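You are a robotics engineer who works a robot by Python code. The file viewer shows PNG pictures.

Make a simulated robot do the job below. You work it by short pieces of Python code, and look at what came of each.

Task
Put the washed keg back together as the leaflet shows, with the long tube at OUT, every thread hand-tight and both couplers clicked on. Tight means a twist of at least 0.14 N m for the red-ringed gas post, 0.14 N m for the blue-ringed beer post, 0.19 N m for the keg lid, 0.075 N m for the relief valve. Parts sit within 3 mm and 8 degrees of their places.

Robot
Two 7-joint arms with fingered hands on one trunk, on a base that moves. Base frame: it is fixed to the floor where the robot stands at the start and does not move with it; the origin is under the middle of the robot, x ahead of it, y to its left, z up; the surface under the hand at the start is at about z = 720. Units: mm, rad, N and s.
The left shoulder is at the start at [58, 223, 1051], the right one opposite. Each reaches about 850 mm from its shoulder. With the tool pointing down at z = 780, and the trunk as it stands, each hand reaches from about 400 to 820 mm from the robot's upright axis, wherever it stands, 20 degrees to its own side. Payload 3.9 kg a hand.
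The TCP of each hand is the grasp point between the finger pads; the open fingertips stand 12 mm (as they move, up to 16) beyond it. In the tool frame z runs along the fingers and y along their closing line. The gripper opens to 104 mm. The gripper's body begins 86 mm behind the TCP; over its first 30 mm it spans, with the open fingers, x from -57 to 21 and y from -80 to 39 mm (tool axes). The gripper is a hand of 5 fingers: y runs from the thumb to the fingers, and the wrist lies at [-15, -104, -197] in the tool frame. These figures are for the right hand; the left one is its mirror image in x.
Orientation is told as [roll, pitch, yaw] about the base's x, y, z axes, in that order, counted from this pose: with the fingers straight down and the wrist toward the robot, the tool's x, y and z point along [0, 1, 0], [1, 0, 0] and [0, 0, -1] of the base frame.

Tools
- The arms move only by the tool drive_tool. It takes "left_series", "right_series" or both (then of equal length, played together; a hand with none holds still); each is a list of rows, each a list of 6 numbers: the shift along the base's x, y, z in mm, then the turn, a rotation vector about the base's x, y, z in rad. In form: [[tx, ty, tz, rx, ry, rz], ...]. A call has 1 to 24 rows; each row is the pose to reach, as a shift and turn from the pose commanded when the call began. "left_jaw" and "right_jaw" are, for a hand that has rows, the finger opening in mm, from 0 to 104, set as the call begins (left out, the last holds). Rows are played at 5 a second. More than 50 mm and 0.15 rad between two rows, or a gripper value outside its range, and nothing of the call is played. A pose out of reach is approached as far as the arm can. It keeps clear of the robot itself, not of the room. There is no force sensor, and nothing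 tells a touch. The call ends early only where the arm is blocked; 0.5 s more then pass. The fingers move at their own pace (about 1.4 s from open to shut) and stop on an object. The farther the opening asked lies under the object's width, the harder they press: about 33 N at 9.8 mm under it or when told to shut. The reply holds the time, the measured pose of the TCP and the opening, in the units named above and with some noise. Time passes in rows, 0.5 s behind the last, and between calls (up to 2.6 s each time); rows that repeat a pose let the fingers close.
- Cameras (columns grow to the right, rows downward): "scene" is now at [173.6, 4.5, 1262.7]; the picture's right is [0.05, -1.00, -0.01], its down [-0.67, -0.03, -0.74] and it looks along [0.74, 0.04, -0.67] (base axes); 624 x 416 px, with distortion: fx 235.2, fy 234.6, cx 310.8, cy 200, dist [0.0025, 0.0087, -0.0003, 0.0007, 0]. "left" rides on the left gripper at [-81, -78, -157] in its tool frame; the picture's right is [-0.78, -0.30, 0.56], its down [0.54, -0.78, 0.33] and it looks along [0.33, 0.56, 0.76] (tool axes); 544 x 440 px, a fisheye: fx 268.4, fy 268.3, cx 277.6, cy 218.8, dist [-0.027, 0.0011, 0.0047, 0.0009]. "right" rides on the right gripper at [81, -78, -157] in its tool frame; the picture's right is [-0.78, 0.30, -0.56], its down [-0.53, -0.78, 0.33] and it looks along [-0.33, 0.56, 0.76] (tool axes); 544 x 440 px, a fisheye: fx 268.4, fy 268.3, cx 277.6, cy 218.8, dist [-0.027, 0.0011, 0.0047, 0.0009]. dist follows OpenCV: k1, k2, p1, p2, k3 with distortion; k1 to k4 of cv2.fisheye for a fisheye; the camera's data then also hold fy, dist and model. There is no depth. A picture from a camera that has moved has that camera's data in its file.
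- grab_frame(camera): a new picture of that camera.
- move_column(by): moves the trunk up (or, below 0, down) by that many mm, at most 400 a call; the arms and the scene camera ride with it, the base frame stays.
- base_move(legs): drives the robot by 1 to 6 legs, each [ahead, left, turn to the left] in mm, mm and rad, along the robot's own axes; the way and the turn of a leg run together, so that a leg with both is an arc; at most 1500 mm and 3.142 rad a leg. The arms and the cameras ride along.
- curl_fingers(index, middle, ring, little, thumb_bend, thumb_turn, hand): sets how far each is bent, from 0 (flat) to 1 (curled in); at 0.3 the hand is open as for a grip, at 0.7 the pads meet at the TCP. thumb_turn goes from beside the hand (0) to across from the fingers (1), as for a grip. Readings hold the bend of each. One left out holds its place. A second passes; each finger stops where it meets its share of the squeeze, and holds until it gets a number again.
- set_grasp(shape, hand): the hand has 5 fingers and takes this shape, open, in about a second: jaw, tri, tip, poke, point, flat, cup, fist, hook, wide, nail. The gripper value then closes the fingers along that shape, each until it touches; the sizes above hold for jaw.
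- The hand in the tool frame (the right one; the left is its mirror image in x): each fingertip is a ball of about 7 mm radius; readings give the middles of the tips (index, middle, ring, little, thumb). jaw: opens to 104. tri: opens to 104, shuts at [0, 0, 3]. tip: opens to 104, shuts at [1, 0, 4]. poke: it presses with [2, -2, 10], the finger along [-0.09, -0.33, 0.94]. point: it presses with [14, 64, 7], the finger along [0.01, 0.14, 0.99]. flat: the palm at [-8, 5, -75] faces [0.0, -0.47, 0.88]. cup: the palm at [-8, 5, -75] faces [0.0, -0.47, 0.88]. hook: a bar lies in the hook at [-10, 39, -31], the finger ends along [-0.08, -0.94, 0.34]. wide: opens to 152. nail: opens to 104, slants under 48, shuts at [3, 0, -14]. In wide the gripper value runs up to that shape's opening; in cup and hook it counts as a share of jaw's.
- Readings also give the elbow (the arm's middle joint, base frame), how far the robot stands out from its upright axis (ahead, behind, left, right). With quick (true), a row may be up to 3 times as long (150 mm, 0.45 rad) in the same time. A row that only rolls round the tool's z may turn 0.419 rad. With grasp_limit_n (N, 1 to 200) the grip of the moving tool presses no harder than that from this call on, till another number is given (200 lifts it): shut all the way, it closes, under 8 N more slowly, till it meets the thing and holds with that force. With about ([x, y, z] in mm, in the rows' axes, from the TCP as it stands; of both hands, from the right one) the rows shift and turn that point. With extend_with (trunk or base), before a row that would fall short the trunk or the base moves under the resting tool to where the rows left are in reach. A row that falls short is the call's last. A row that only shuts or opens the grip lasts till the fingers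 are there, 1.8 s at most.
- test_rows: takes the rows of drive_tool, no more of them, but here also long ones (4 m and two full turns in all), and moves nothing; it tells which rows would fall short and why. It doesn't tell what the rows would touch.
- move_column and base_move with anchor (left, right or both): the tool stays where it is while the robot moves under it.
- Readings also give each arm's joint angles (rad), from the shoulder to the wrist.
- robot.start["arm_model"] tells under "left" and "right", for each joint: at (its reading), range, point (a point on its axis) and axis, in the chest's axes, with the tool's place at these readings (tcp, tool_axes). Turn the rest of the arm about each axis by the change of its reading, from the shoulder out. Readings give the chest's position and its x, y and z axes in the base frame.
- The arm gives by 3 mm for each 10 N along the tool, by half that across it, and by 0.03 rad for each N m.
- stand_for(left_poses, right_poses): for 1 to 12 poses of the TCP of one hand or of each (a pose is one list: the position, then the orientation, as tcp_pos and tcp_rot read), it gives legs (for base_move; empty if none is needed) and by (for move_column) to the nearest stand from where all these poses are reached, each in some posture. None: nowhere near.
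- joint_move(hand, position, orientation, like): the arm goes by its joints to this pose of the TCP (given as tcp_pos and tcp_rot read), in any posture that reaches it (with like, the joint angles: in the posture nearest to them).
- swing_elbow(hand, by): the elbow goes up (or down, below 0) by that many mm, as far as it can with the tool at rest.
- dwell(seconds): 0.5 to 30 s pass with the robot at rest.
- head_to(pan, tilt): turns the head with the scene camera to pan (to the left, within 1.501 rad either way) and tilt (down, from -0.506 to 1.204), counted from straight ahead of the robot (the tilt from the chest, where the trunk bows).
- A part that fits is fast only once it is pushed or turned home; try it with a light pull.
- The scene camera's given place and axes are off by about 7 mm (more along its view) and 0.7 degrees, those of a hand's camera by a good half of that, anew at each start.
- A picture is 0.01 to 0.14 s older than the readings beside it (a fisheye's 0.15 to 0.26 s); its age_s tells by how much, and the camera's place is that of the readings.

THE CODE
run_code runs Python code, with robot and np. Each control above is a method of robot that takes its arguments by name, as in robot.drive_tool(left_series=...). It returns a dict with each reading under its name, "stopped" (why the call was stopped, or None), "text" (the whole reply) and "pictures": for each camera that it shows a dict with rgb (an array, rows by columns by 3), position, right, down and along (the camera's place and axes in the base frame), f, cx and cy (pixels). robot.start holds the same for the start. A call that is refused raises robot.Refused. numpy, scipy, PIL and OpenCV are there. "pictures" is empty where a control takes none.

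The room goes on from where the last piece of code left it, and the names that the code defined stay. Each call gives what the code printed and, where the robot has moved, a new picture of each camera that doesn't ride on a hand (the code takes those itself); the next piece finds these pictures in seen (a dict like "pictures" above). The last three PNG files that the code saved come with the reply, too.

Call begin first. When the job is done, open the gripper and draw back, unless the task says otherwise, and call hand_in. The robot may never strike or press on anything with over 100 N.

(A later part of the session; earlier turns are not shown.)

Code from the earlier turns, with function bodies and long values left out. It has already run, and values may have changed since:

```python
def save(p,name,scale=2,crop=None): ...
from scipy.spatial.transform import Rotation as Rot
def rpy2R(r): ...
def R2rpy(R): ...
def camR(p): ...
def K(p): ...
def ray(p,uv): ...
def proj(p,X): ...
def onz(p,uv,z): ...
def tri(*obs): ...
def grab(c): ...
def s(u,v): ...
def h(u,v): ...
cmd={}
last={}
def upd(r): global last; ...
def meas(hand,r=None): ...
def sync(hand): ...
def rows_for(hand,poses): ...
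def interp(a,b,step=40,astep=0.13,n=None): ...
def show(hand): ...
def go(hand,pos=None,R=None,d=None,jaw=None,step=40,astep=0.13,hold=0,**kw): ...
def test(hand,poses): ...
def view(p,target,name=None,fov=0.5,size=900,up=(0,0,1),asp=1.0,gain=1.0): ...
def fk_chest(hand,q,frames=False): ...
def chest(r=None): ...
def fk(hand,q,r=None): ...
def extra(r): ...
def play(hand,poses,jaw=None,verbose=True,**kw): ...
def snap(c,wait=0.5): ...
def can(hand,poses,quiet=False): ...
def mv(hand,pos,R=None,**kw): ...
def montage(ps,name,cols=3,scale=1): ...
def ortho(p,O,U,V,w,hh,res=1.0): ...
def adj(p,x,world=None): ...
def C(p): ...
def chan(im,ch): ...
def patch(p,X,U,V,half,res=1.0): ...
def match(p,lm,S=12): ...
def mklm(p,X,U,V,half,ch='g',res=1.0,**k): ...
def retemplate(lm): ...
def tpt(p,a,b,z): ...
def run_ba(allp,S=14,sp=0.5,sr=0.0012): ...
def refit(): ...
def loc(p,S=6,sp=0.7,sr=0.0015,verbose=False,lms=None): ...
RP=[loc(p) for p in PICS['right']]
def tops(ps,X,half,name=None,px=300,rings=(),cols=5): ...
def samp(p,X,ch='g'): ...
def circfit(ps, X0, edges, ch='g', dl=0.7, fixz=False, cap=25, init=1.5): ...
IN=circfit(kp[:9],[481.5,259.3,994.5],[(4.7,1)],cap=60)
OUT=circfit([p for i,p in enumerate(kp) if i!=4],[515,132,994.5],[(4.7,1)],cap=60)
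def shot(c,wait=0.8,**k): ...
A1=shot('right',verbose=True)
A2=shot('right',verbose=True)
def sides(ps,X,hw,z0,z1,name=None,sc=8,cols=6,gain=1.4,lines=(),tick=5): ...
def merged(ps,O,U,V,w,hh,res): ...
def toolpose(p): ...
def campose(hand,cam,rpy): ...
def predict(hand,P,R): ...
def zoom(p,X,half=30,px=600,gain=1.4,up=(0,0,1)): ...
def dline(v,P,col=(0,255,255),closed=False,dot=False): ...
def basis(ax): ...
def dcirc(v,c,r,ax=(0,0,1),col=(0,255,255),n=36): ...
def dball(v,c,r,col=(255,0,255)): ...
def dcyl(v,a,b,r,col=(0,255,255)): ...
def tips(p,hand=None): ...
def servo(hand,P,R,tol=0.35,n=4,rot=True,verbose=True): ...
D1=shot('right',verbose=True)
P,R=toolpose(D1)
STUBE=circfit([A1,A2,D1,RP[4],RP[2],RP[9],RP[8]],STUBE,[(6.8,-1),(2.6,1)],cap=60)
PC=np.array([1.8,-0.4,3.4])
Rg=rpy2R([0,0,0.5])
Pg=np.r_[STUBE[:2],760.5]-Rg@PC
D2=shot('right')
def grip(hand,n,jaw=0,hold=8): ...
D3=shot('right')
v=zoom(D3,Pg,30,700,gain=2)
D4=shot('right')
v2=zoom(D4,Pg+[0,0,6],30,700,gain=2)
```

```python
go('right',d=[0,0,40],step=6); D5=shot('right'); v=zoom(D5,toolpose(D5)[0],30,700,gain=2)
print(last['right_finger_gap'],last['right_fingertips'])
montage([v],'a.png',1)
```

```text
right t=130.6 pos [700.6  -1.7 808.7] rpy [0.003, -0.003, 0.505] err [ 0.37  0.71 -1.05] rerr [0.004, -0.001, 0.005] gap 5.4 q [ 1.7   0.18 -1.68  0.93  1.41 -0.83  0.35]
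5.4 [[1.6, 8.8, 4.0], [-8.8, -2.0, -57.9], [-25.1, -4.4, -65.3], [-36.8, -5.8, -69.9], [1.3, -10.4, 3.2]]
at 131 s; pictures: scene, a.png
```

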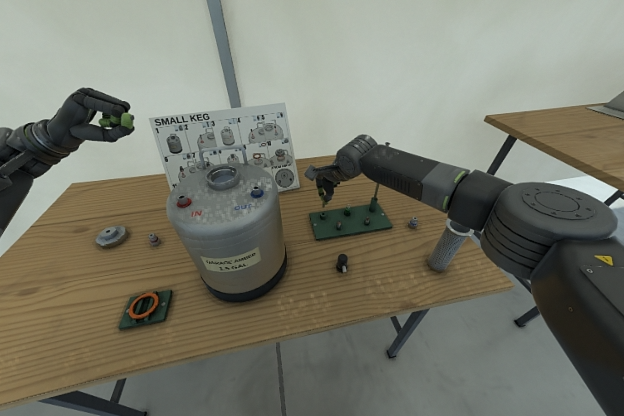

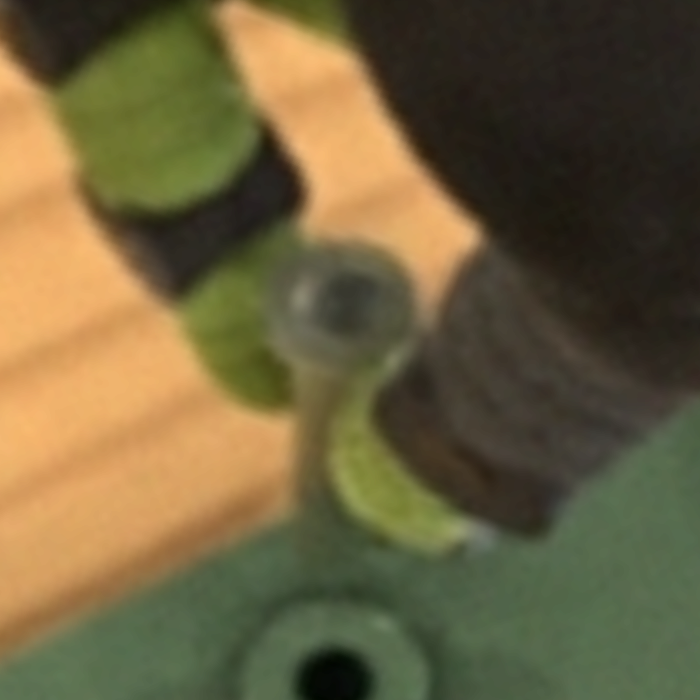

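```python
mv('right',[640,10,1080],[0,0,0.5],step=25); mv('right',[490,230,1080],[0,0,0.7],step=25); mv('right',[483.5,257.5,1042],[0,0,0.7],step=15)
def both(wait=0.8,verbose=True):
    a=shot('left',wait,verbose=verbose); b=shot('right',0,verbose=verbose); return a,b
El,Er=both(); P,R=toolpose(Er); print(P,last['right_finger_gap'],last['right_fingertips'])
sides([El,Er],IN,25,975,1065,'b.png',sc=11,cols=2,lines=(-4,4));
```

```text
right t=134.5 pos [ 641.5   11.1 1078.9] rpy [0.005, -0.003, 0.505] err [ 1.5  1.1 -1.1] rerr [0.006, -0.0, 0.005] gap 4.5 q [ 2.11  0.18 -1.51  1.01  1.6  -1.27  0.37]
right t=137.1 pos [ 490.2  231.  1078.6] rpy [0.003, 0.004, 0.705] err [ 0.2  1.  -1.4] rerr [-0.0, 0.005, 0.005] gap 3.9 q [ 2.23 -0.21 -1.48  1.06  1.63 -1.25  0.66]
right t=138.4 pos [ 483.6  258.3 1040.6] rpy [0.003, 0.004, 0.705] err [ 0.1  0.8 -1.4] rerr [-0.0, 0.005, 0.005] gap 3.9 q [ 2.17 -0.28 -1.52  1.05  1.57 -1.21  0.72]
loc left 24 [ 0.75 -0.67  0.22] [-1.86  0.14 -0.13] med px 0.088
loc right 24 [-0.09  0.41  0.43] [-0.72 -1.68 -0.6 ] med px 0.112
[ 483.99  257.74 1040.13] 3.9 [[1.7, 8.2, 4.0], [-8.8, -2.0, -57.9], [-25.1, -4.4, -65.3], [-36.8, -5.8, -69.9], [-0.1, -9.3, 2.9]]
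at 139 s; pictures: scene, b.png
```

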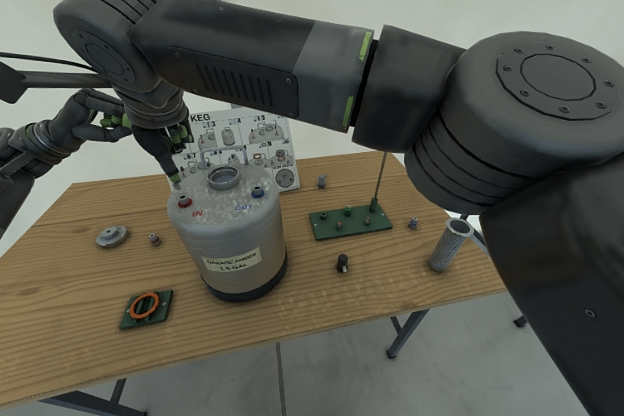

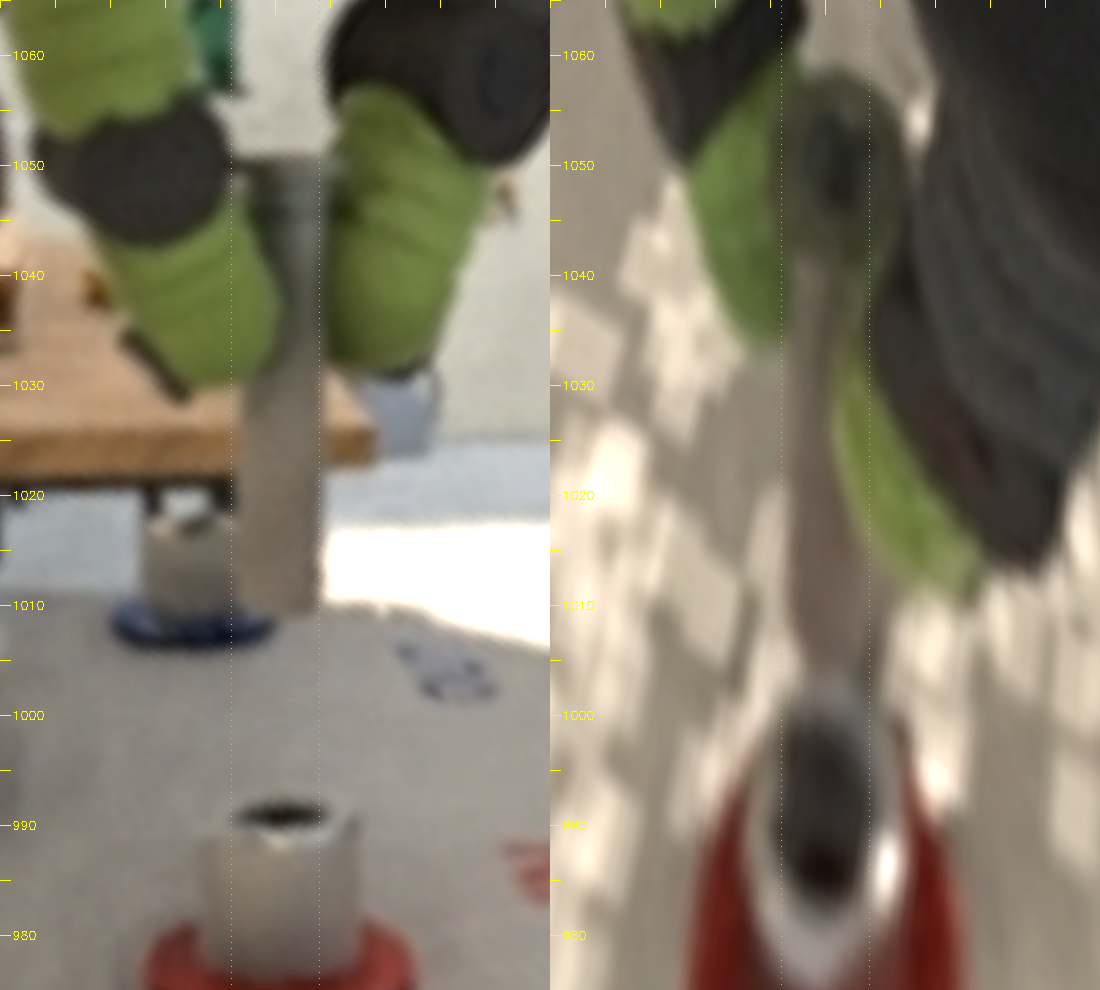

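```python
go('right',d=[0,0,-16],step=5)
El,Er=both(verbose=False); P,R=toolpose(Er); print(P)
sides([El,Er],IN,16,975,1040,'b.png',sc=15,cols=2,lines=(-4,4));
```

```text
right t=140.4 pos [ 484.1  258.5 1025.3] rpy [0.003, 0.004, 0.705] err [ 0.6  1.  -0.7] rerr [-0.0, 0.005, 0.005] gap 3.9 q [ 2.18 -0.27 -1.57  1.08  1.59 -1.17  0.74]
[ 484.4   257.9  1025.16]
at 141 s; pictures: scene, b.png
```

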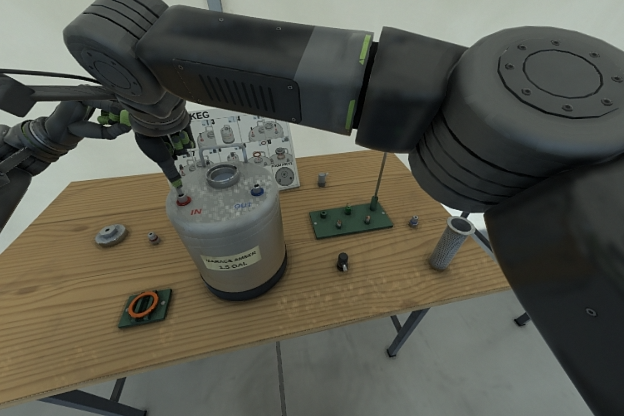

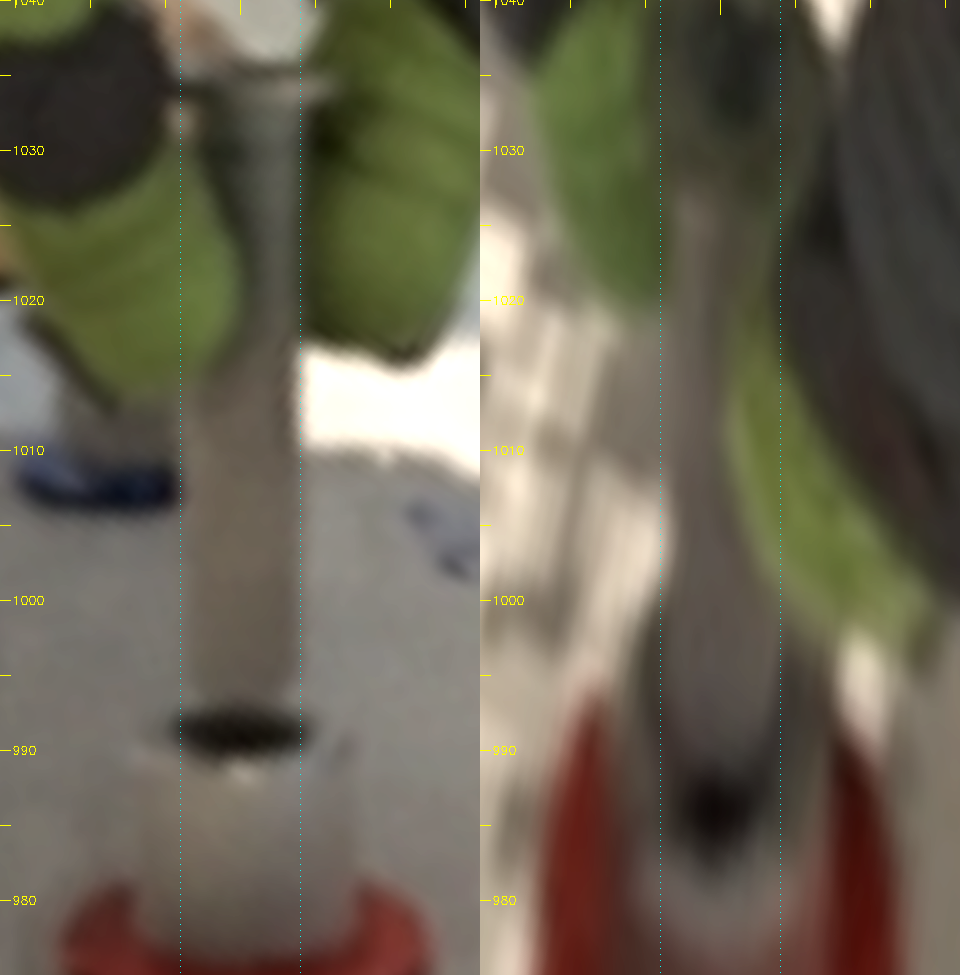

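```python
go('right',d=[0,0.5,-1],step=2,verbose=False); go('right',d=[0,0,-8],step=1.5)
El,Er=both(verbose=False); P,R=toolpose(Er); print(P,last['right_fingertips'])
sides([El,Er],IN,16,975,1040,'b.png',sc=15,cols=2,lines=(-4,4));
```

```text
right t=143.3 pos [ 483.5  259.6 1015.8] rpy [0.003, 0.004, 0.705] err [ 0.   1.6 -1.2] rerr [-0.0, 0.005, 0.005] gap 4.6 q [ 2.17 -0.27 -1.57  1.1   1.57 -1.16  0.76]
[ 483.88  258.38 1016.19] [[1.7, 8.2, 4.0], [-8.8, -2.0, -57.9], [-25.1, -4.4, -65.3], [-36.8, -5.8, -69.9], [-0.3, -10.4, 2.5]]
at 144 s; pictures: scene, b.png
```

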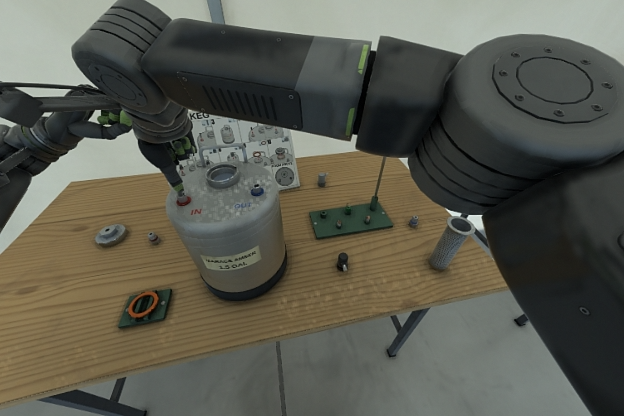

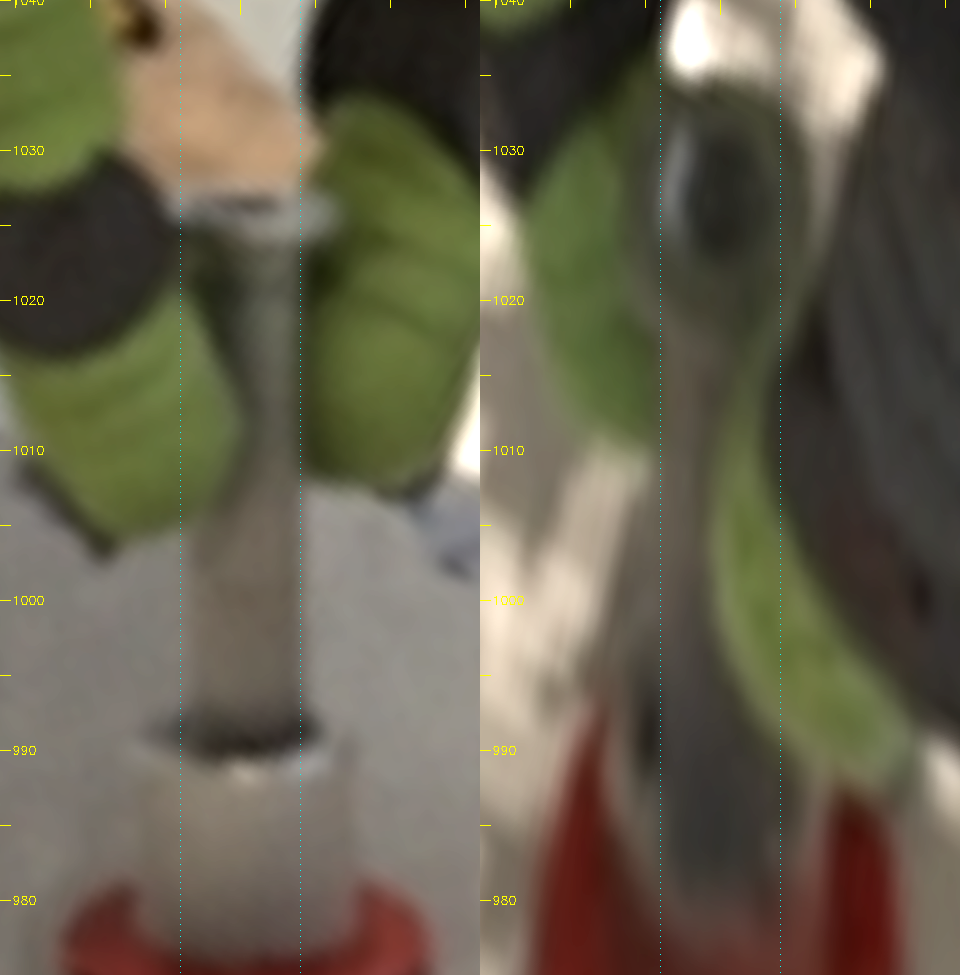

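```python
go('right',d=[0,0,-12],step=2)
a=shot('left'); go('right',jaw=9,hold=4); b=shot('left'); go('right',jaw=28,hold=4); c_=shot('left')
sides([a,b,c_],IN,20,975,1030,'b.png',sc=12,cols=3,lines=(-4,4));
```

```text
right t=145.7 pos [ 484.5  259.  1003. ] rpy [0.003, 0.004, 0.705] err [ 1.  1. -2.] rerr [-0.0, 0.005, 0.005] gap 4.6 q [ 2.15 -0.27 -1.59  1.12  1.55 -1.14  0.78]
right t=147.8 pos [ 484.4  259.2 1003.2] rpy [0.003, 0.004, 0.705] err [ 0.9  1.2 -1.8] rerr [-0.0, 0.005, 0.005] gap 7.6 q [ 2.15 -0.27 -1.59  1.12  1.55 -1.14  0.78]
right t=150.3 pos [ 484.4  259.2 1003.2] rpy [0.003, 0.004, 0.705] err [ 0.9  1.2 -1.8] rerr [-0.0, 0.005, 0.005] gap 28.6 q [ 2.15 -0.27 -1.59  1.12  1.55 -1.14  0.78]
at 151 s; pictures: scene, b.png
```

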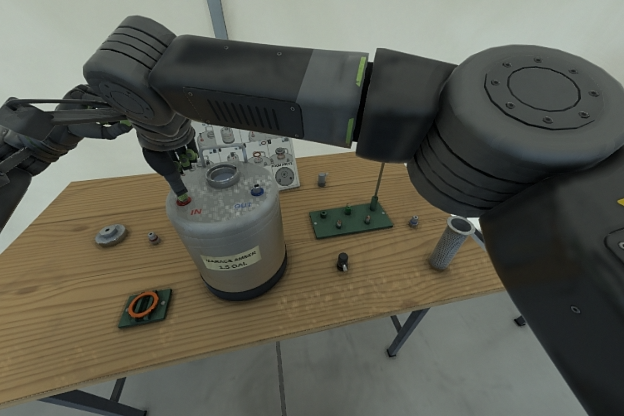

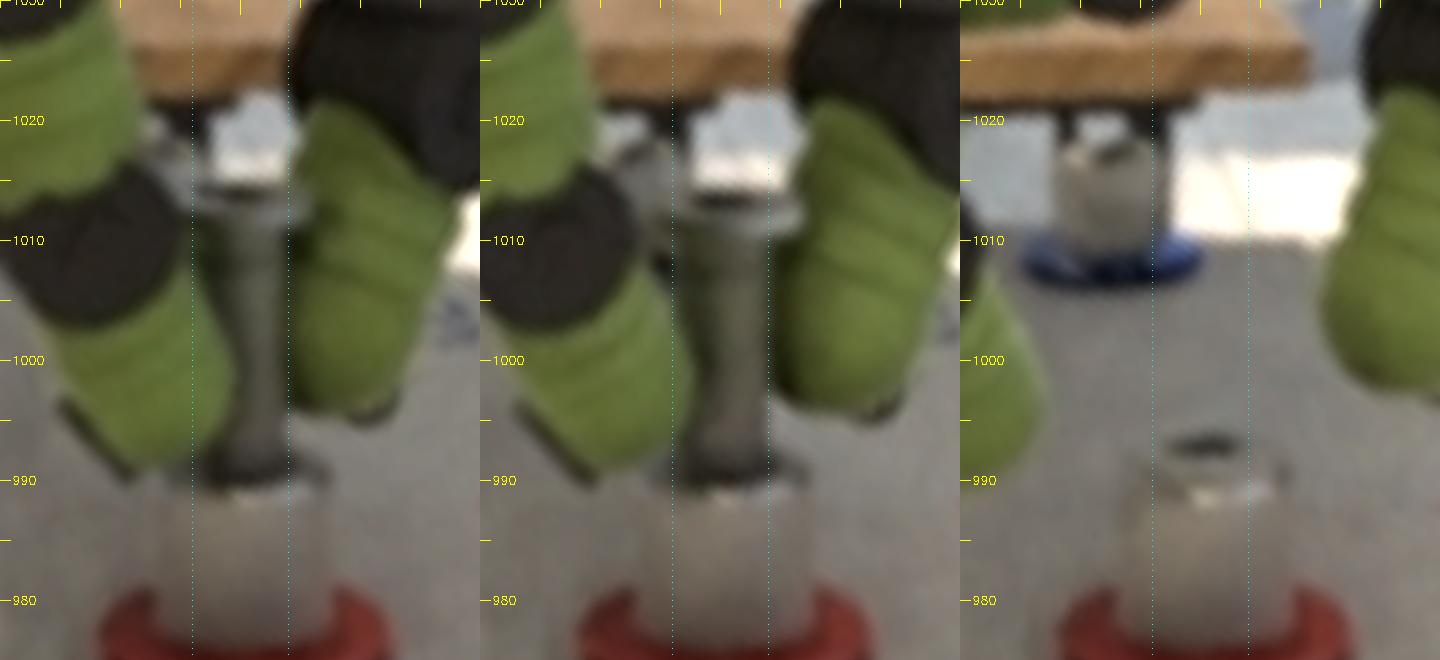

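```python
go('right',d=[0,0,12],step=6); p=shot('right'); t=tips(p)[0]+toolpose(p)[1]@[1.2,0,0]
go('right',d=[IN[0]-t[0],IN[1]-t[1],0],step=10); 
dz=(993+7)-t[2]; print(dz)
go('right',d=[0,0,dz-2.0],step=2); a=shot('left'); print(last['right_fingertips'][0])
go('right',d=[0,0,30],step=8); b,r_=both()
sides([a,b,r_],IN,20,975,1015,'b.png',sc=12,cols=3,lines=(-4,4));
LT,e=tri((RP[0],h(575,99)),(RP[4],h(660,808)),(A2,h(842,274)));print(LT,e)
tops([RP[0],RP[1],RP[3],RP[4],RP[10]],LT,20,'a.png');
```

```text
right t=151.9 pos [ 483.9  258.9 1015.5] rpy [0.003, 0.004, 0.705] err [ 0.4  0.9 -1.5] rerr [-0.0, 0.005, 0.005] gap 28.6 q [ 2.17 -0.27 -1.57  1.1   1.57 -1.16  0.76]
right t=153.9 pos [ 465.8  245.9 1016.2] rpy [0.003, 0.004, 0.705] err [-0.28  1.45 -0.8 ] rerr [-0.0, 0.005, 0.005] gap 28.6 q [ 2.18 -0.21 -1.56  1.23  1.55 -1.17  0.84]
-12.832289927625652
right t=155.6 pos [ 466.5  247.6 1004.9] rpy [0.005, -0.002, 0.703] err [0.42 3.15 2.73] rerr [0.005, 0.002, 0.003] gap 29.2 q [ 2.16 -0.21 -1.58  1.25  1.52 -1.15  0.86]
[-0.4, 20.9, 3.7]
right t=157.7 pos [ 465.9  246.3 1031.2] rpy [0.003, 0.004, 0.701] err [-0.18  1.85 -0.97] rerr [-0.0, 0.005, 0.001] gap 28.8 q [ 2.2  -0.22 -1.55  1.2   1.58 -1.18  0.81]
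loc left 24 [ 0.74 -0.73  0.21] [-1.84  0.07 -0.2 ] med px 0.081
loc right 27 [ 0.26 -1.15  0.38] [-1.43 -2.39 -0.22] med px 0.091
[ 740.93 -158.64  971.12] [0.7, 0.92, 0.64]
at 159 s; pictures: scene, b.png, a.png
```

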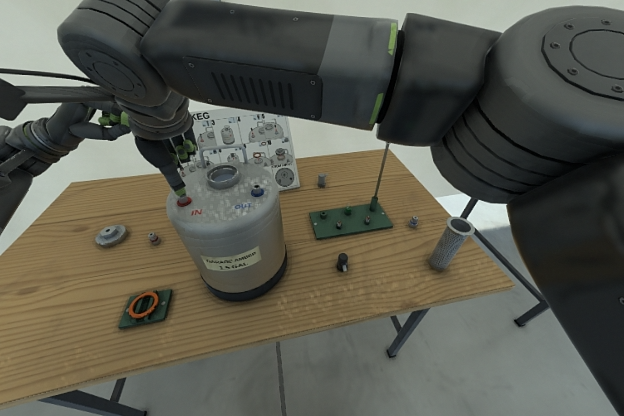

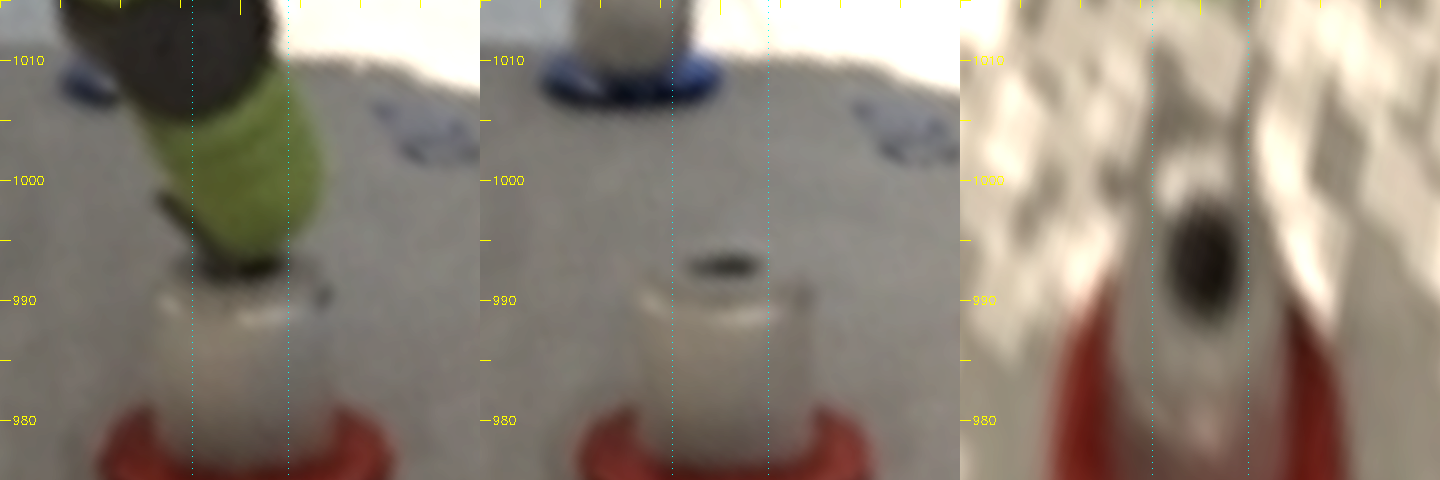

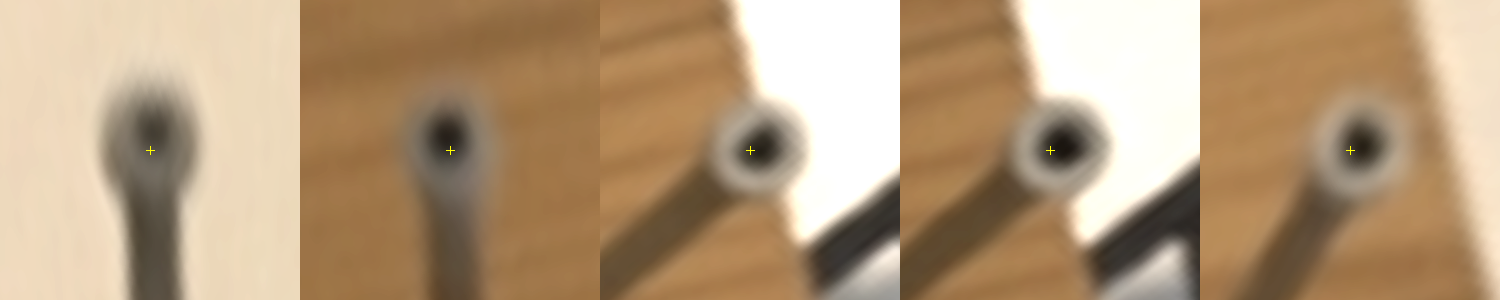

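```python
LT=circfit([RP[0],RP[1],RP[3],RP[4],RP[10]],LT+[0,0,1.5],[(2.6,1)],cap=60)
mv('right',[490,200,1080],[0,0,0.7],jaw=32); mv('right',[700,-120,1060],[0,0,0.3]); mv('right',[LT[0],LT[1]-1.5,1002],[0,0,0.3],step=20)
F1=shot('right',verbose=True); P,R=toolpose(F1); print(P)
LT=circfit([F1,RP[0],RP[1],RP[3],RP[4],RP[10]],LT,[(2.6,1)],cap=60)
print(can('right',[([740,-158,964],[0,0,0.3]),([740,-158,1040],[0,0,0.3]),([620,-80,1260],[0,0,0.4]),([515,131,1260],[0,0,0.6]),([515,131,1130],[0,0,0.6]),([515,131,1003],[0,0,0.6])]))
OBS_OUT=campose('left',[465,360,1075],[0,-1.25,-1.25]); print(OBS_OUT[0],can('left',[OBS_OUT]))
sides([F1,A2,RP[0],RP[1],RP[4]],[739.0,-154.3,0],25,730,990,'a.png',sc=4,lines=(-4,4),tick=10);
```

```text
circ [ 740.04 -158.81  972.92    2.71] score 0.454
right t=159.4 pos [ 490.   201.3 1078.2] rpy [0.003, 0.004, 0.701] err [ 0.   1.3 -1.8] rerr [-0.0, 0.005, 0.001] gap 31.9 q [ 2.23 -0.12 -1.48  1.18  1.63 -1.26  0.68]
right t=162.0 pos [ 699.9 -118.9 1058. ] rpy [0.005, 0.001, 0.302] err [-0.1  1.1 -2. ] rerr [0.004, 0.002, 0.002] gap 31.9 q [ 2.1   0.34 -1.58  0.91  1.59 -1.24  0.3 ]
right t=163.4 pos [ 740.8 -160.4 1000.9] rpy [0.003, 0.001, 0.302] err [ 0.76 -0.09 -1.1 ] rerr [0.003, 0.002, 0.002] gap 31.9 q [ 2.    0.32 -1.61  0.72  1.63 -1.14  0.12]
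loc right 35 [-0.15 -0.1  -1.12] [1.03 0.54 0.4 ] med px 0.049
[ 739.93 -159.16 1000.95]
circ [ 740.02 -158.78  972.96    2.81] score 0.438
True
[ 590.    224.42 1098.35] True
at 164 s; pictures: scene, a.png
```

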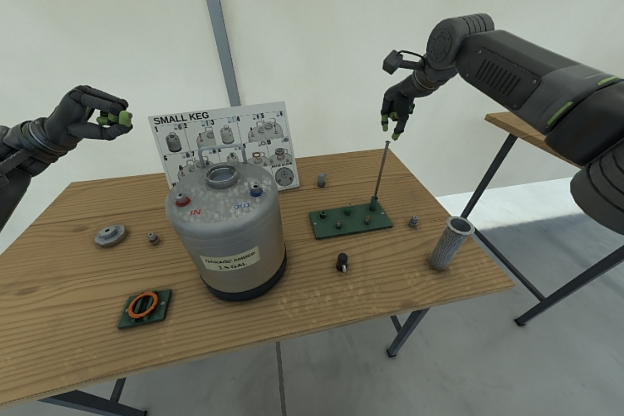

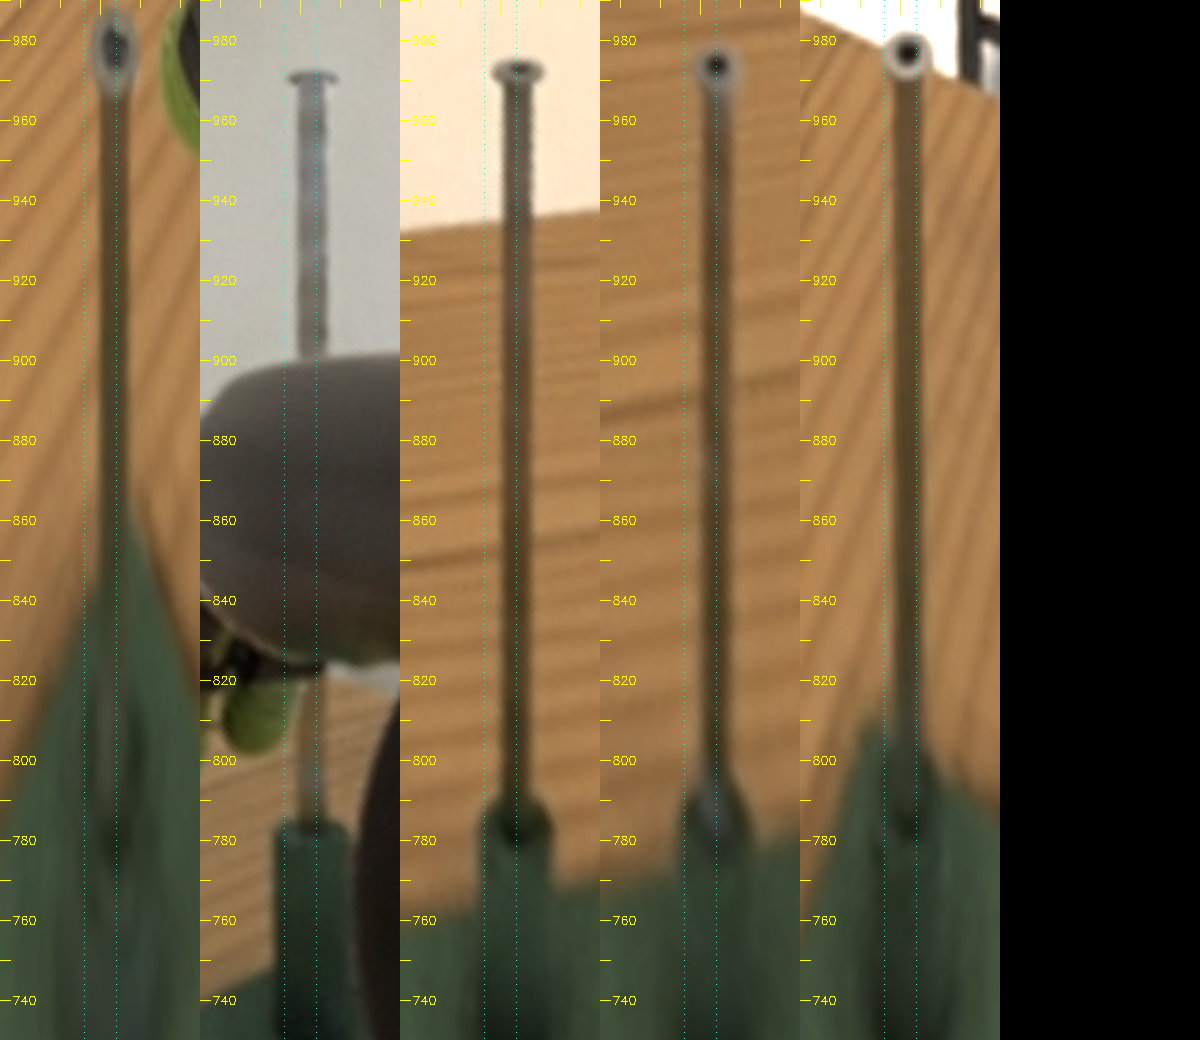

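```python
mv('left',*OBS_OUT,step=25)
Rg=rpy2R([0,0,0.3]); Pg=np.r_[LT[:2],960.5]-Rg@PC
P,R=toolpose(shot('right'))
go('right',d=Pg-P+[0,0,12],step=10); go('right',d=[0,0,-12],step=6)
p=servo('right',Pg,Rg,rot=False,n=3)
go('right',jaw=16,hold=3); D2=shot('right')
grip('right',7.5)
D3=shot('right'); go('right',d=[0,0,8],step=3); D4=shot('right')
print(last['right_finger_gap'],last['right_fingertips'])
montage([zoom(p,toolpose(p)[0],30,560,gain=1.6) for p in (D2,D3,D4)],'a.png',3)
```

```text
left t=165.6 pos [ 589.3  225.8 1098.9] rpy [-0.004, -1.25, -1.248] err [-0.7   1.38  0.55] rerr [-0.0, 0.001, -0.002] gap 0.0 q [ 1.07  0.71 -0.25  1.33  2.44 -1.11 -1.1 ]
right t=167.5 pos [ 743.5 -162.2  976.3] rpy [0.004, -0.0, 0.3] err [ 2.44 -0.87 -0.7 ] rerr [0.004, 0.001, 0.0] gap 31.9 q [ 1.95  0.34 -1.61  0.76  1.61 -1.1   0.14]
right t=168.4 pos [ 742.1 -159.6  963.5] rpy [0.004, 0.002, 0.3] err [ 1.04  1.73 -1.5 ] rerr [0.003, 0.003, -0.0] gap 31.9 q [ 1.93  0.35 -1.61  0.78  1.59 -1.08  0.15]
servo 0 nlm 29 e [-0.7  -0.31 -0.28] er [-4.98 -2.83 -0.9 ]
servo 1 nlm 29 e [0.19 0.11 0.09] er [-5.27 -2.32 -1.32]
right t=171.7 pos [ 741.9 -160.9  964. ] rpy [0.005, 0.0, 0.303] err [ 1.54  0.74 -0.72] rerr [0.005, 0.001, 0.003] gap 15.2 q [ 1.93  0.35 -1.61  0.79  1.59 -1.08  0.16]
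gap 7.7 [[1.1, 8.6, 3.3], [-7.7, -1.9, -59.1], [-24.2, -4.5, -66.3], [-37.3, -5.0, -71.2], [0.1, -9.5, 2.2]] [0.69, 1.0, 1.0, 1.0, 0.68, 1.0]
right t=177.0 pos [ 742.6 -160.2  971.3] rpy [0.005, 0.001, 0.302] err [ 2.24  1.44 -1.42] rerr [0.004, 0.002, 0.002] gap 7.7 q [ 1.94  0.35 -1.61  0.78  1.6  -1.09  0.15]
7.7 [[1.1, 8.6, 3.3], [-7.7, -1.9, -59.1], [-24.2, -4.5, -66.3], [-37.3, -5.0, -71.2], [0.1, -9.5, 2.2]]
at 178 s; pictures: scene, a.png
```

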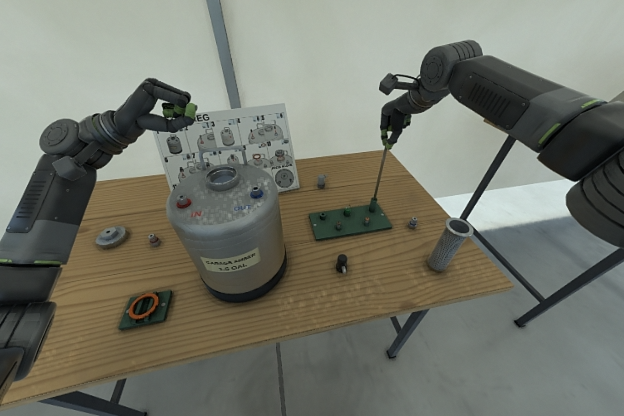

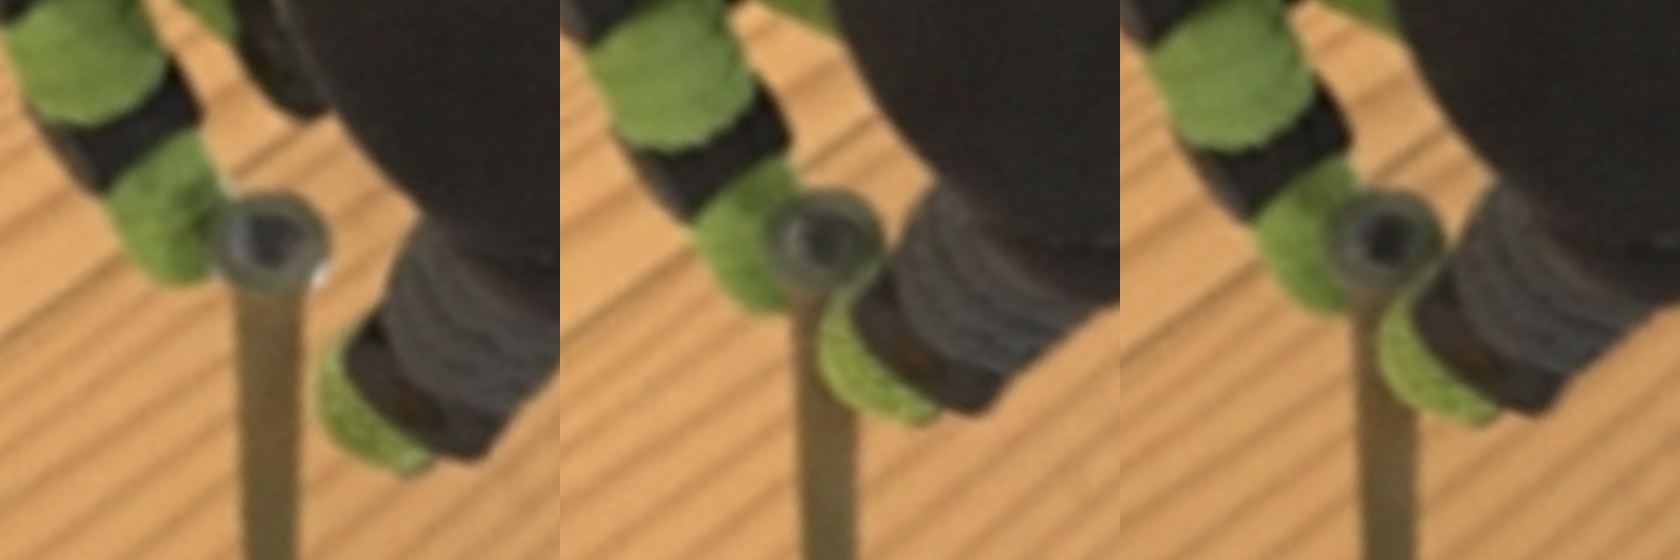

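```python
go('right',d=[0,0,70],step=6); D5=shot('right'); P,R=toolpose(D5); print(P,last['right_finger_gap'],last['right_fingertips'])
Dl=shot('left',0,verbose=True)
Xt=P+R@PC
a=zoom(D5,P,30,700,gain=1.6); b=zoom(D5,P-[0,0,120],100,700)
dcyl(b,Xt+[0,0,12],Xt-[0,0,229],4)
montage([a,b],'a.png',2); sides([D5,Dl],Xt,30,770,1070,'b.png',sc=3.5,lines=(-4,4),tick=10,cols=2);
```

```text
right t=180.6 pos [ 741.  -160.8 1041.4] rpy [0.007, 0.001, 0.3] err [ 0.64  0.84 -1.32] rerr [0.006, 0.003, -0.0] gap 7.7 q [ 2.03  0.25 -1.54  0.58  1.62 -1.22  0.04]
[ 740.57 -160.9  1041.5 ] 7.7 [[1.1, 8.6, 3.3], [-7.7, -1.9, -59.1], [-24.2, -4.5, -66.3], [-37.3, -5.0, -71.2], [1.7, -9.1, 1.7]]
loc left 7 [ 2.45 -1.37 -0.42] [-0.61  1.39 -0.15] med px 0.062
at 181 s; pictures: scene, a.png, b.png
```

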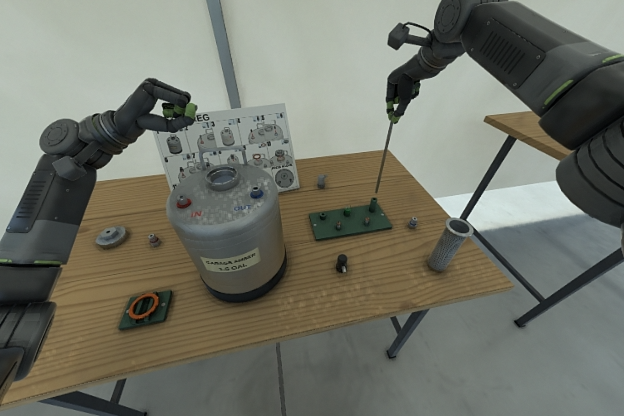

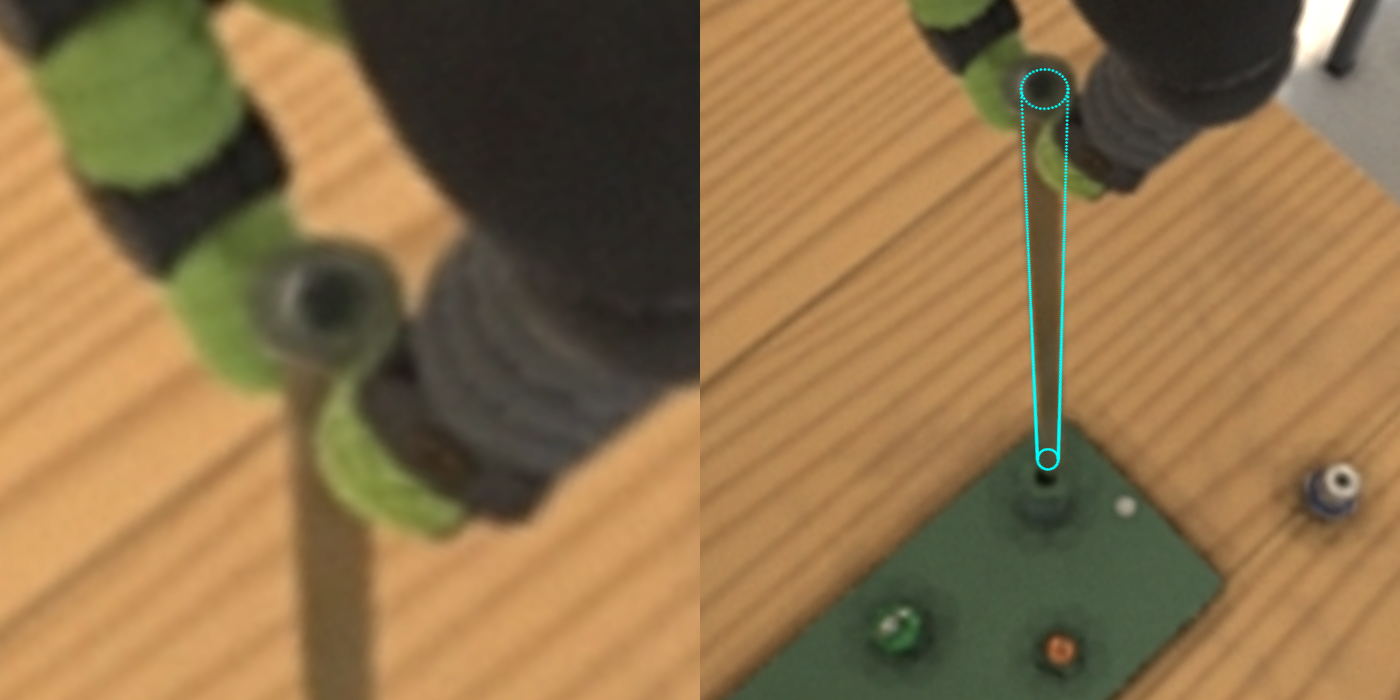

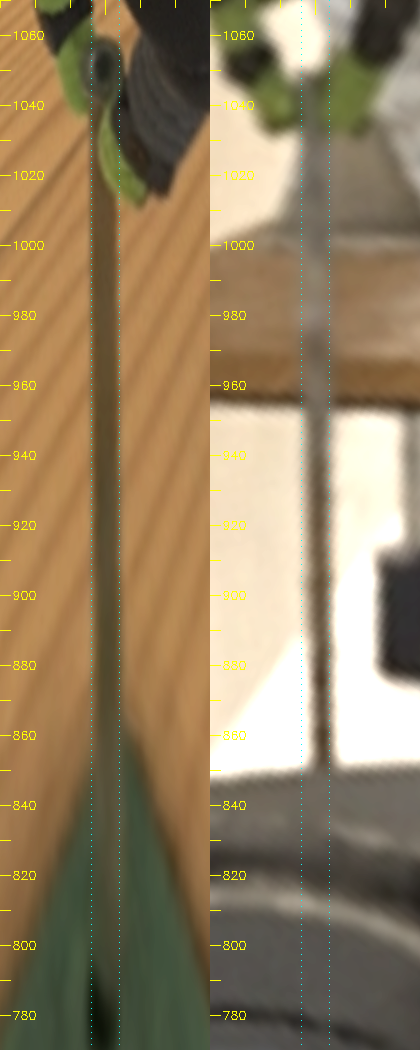

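```python
def smooth(hand,pos,R=None,vmax=25,**kw):
    p0,Ra=cmd[hand]; p=np.array(pos,float); R=Ra if R is None else (rpy2R(R) if np.shape(R)==(3,) else R)
    if not can(hand,[(p,R)]): raise RuntimeError('not reachable')
    rv=Rot.from_matrix(R@Ra.T).as_rotvec(); n=int(np.ceil(max(np.linalg.norm(p-p0)/vmax,np.linalg.norm(rv)/0.09)*np.pi/2))+1
    ts=(1-np.cos(np.pi*np.arange(1,n+1)/n))/2
    return play(hand,[(p0+(p-p0)*t,Rot.from_rotvec(rv*t).as_matrix()@Ra) for t in ts],**kw)
smooth('right',[620,-60,1265],[0,0,0.45]); smooth('right',[516.5,130,1265],[0,0,0.6])
go('right',d=[0,0,-22],step=6)
El,Er=both(1.5); P,R=toolpose(Er); print(P,last['right_finger_gap'],last['right_fingertips'])
montage([El,Er],'a.png',2,1.5)
sides([El,Er],OUT,25,975,1065,'b.png',sc=11,cols=2,lines=(-4,4));
```

```text
right hand would fall short: row 1 (row 1: the arm is stretched; short by 9.0 mm and 0.0 rad; the last pose is in reach with the trunk moved by 150.0 mm; with extend_with the robot looks for a place from which the rows are in reach)
Traceback (most recent call last):
  File "code38", line 8, in <module>
    smooth('right',[620,-60,1265],[0,0,0.45]); smooth('right',[516.5,130,1265],[0,0,0.6])
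    ~~~~~~^^^^^^^^^^^^^^^^^^^^^^^^^^^^^^^^^^^
  File "code38", line 4, in smooth
    if not can(hand,[(p,R)]): raise RuntimeError('not reachable')
                              ^^^^^^^^^^^^^^^^^^^^^^^^^^^^^^^^^^^
RuntimeError: not reachable
at 181 s; pictures: scene
```

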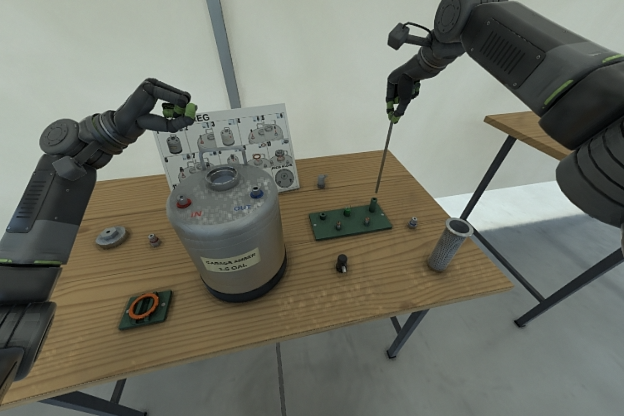

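```python
def column(by,**k):
    r=upd(robot.move_column(by=by,**k)); print('column',r['stopped'],extra(r),last['chest position'],last['chest axes'][0],last['trunk travel left (down, up)'])
    for hd in('left','right'):
        r=upd(robot.drive_tool(**{hd+'_series':[[0,0,0,0,0,0]]})); sync(hd); show(hd)
column(120)
mv('left',*OBS_OUT,step=25)
print(can('right',[([600,-60,1265],[0,0,0.45]),([516.5,130,1265],[0,0,0.6]),([516.5,130,1003],[0,0,0.6])]))
```

```text
column None ['right hand out of reach, approached as far as the arm can: row 1'] [6.7, 1.0, 1100.6] [0.9934, -0.0001, -0.1145] [-217.0, 175.0]
left t=183.6 pos [ 588.1  225.3 1136.2] rpy [-0.004, -1.253, -1.246] err [0. 0. 0.] rerr [0.0, 0.0, 0.0] gap 0.0 q [ 1.05  0.68 -0.26  1.26  2.43 -1.14 -1.12]
right t=184.4 pos [ 742.1 -160.1 1078.2] rpy [0.002, -0.001, 0.302] err [0. 0. 0.] rerr [0.0, 0.0, 0.0] gap 3.6 q [ 1.97  0.13 -1.54  0.31  1.66 -1.22 -0.11]
left t=185.2 pos [ 591.6  223.  1100.1] rpy [0.0, -1.246, -1.25] err [ 1.6  -1.42  1.75] rerr [0.004, 0.001, -0.0] gap 0.0 q [ 0.98  0.66 -0.24  1.25  2.42 -1.16 -1.19]
True
at 185 s; pictures: scene
```

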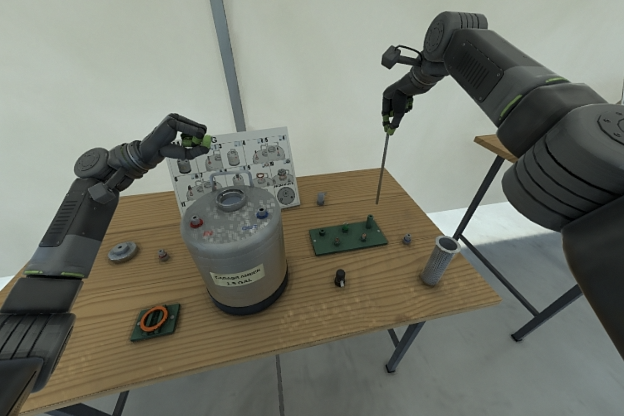

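```python
smooth('right',[600,-80,1140],[0,0,0.4])
column(70)
mv('left',*OBS_OUT,step=25)
smooth('right',[570,-20,1265],[0,0,0.5]); smooth('right',[516.5,130,1265],[0,0,0.6])
go('right',d=[0,0,-22],step=6)
El,Er=both(1.5); P,R=toolpose(Er); print(P,last['right_finger_gap'],last['right_fingertips'])
montage([El,Er],'a.png',2,1.5)
sides([El,Er],OUT,25,975,1065,'b.png',sc=11,cols=2,lines=(-4,4));
```

```text
right t=187.9 pos [ 598.5  -80.7 1140.7] rpy [-0.005, 0.0, 0.398] err [-1.5 -0.7  0.7] rerr [-0.005, -0.002, -0.002] gap 4.2 q [ 2.15  0.44 -1.56  1.28  1.62 -1.32  0.48]
column None [] [-15.0, 0.9, 1174.1] [0.9991, -0.0001, -0.0433] [-287.0, 105.0]
left t=189.8 pos [ 589.8  225.  1168.8] rpy [-0.008, -1.247, -1.241] err [0. 0. 0.] rerr [0.0, 0.0, 0.0] gap 0.0 q [ 0.96  0.36  0.18  1.12  1.94 -1.44 -1.07]
right t=190.1 pos [ 599.7  -80.2 1210.9] rpy [-0.002, 0.0, 0.398] err [0. 0. 0.] rerr [0.0, 0.0, 0.0] gap 4.2 q [ 1.74  0.3  -0.94  1.18  1.14 -1.64  0.36]
left t=191.2 pos [ 592.4  222.9 1097.8] rpy [0.013, -1.254, -1.263] err [ 2.4  -1.52 -0.55] rerr [-0.003, -0.005, -0.001] gap 0.0 q [ 0.87  0.33  0.21  1.05  1.96 -1.5  -1.23]
right t=192.9 pos [ 568.7  -21.  1265.3] rpy [0.001, 0.003, 0.498] err [-1.3 -1.   0.3] rerr [-0.001, 0.003, -0.002] gap 4.2 q [ 1.87  0.16 -0.91  1.07  1.19 -1.7   0.34]
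right t=195.7 pos [ 515.   129.  1264.8] rpy [0.001, 0.003, 0.601] err [-1.5 -1.  -0.2] rerr [-0.001, 0.003, 0.001] gap 4.3 q [ 2.04 -0.08 -1.2   0.95  1.43 -1.51  0.49]
right t=197.0 pos [ 516.   130.3 1242.8] rpy [0.001, 0.003, 0.601] err [-0.5  0.3 -0.2] rerr [-0.001, 0.003, 0.001] gap 3.8 q [ 2.06 -0.04 -1.33  1.03  1.53 -1.42  0.54]
loc left 6 [ 0.54 -0.49 -0.02] [-0.47  0.54 -0.21] med px 0.047
loc right 40 [-0.44  0.09 -0.27] [ 0.43 -1.67 -0.45] med px 0.098
[ 516.51  129.73 1243.62] 5.7 [[0.3, 8.0, 3.4], [-7.6, -4.2, -58.4], [-24.2, -4.5, -66.3], [-37.3, -5.0, -71.2], [1.0, -8.6, 2.8]]
at 198 s; pictures: scene, a.png, b.png
```

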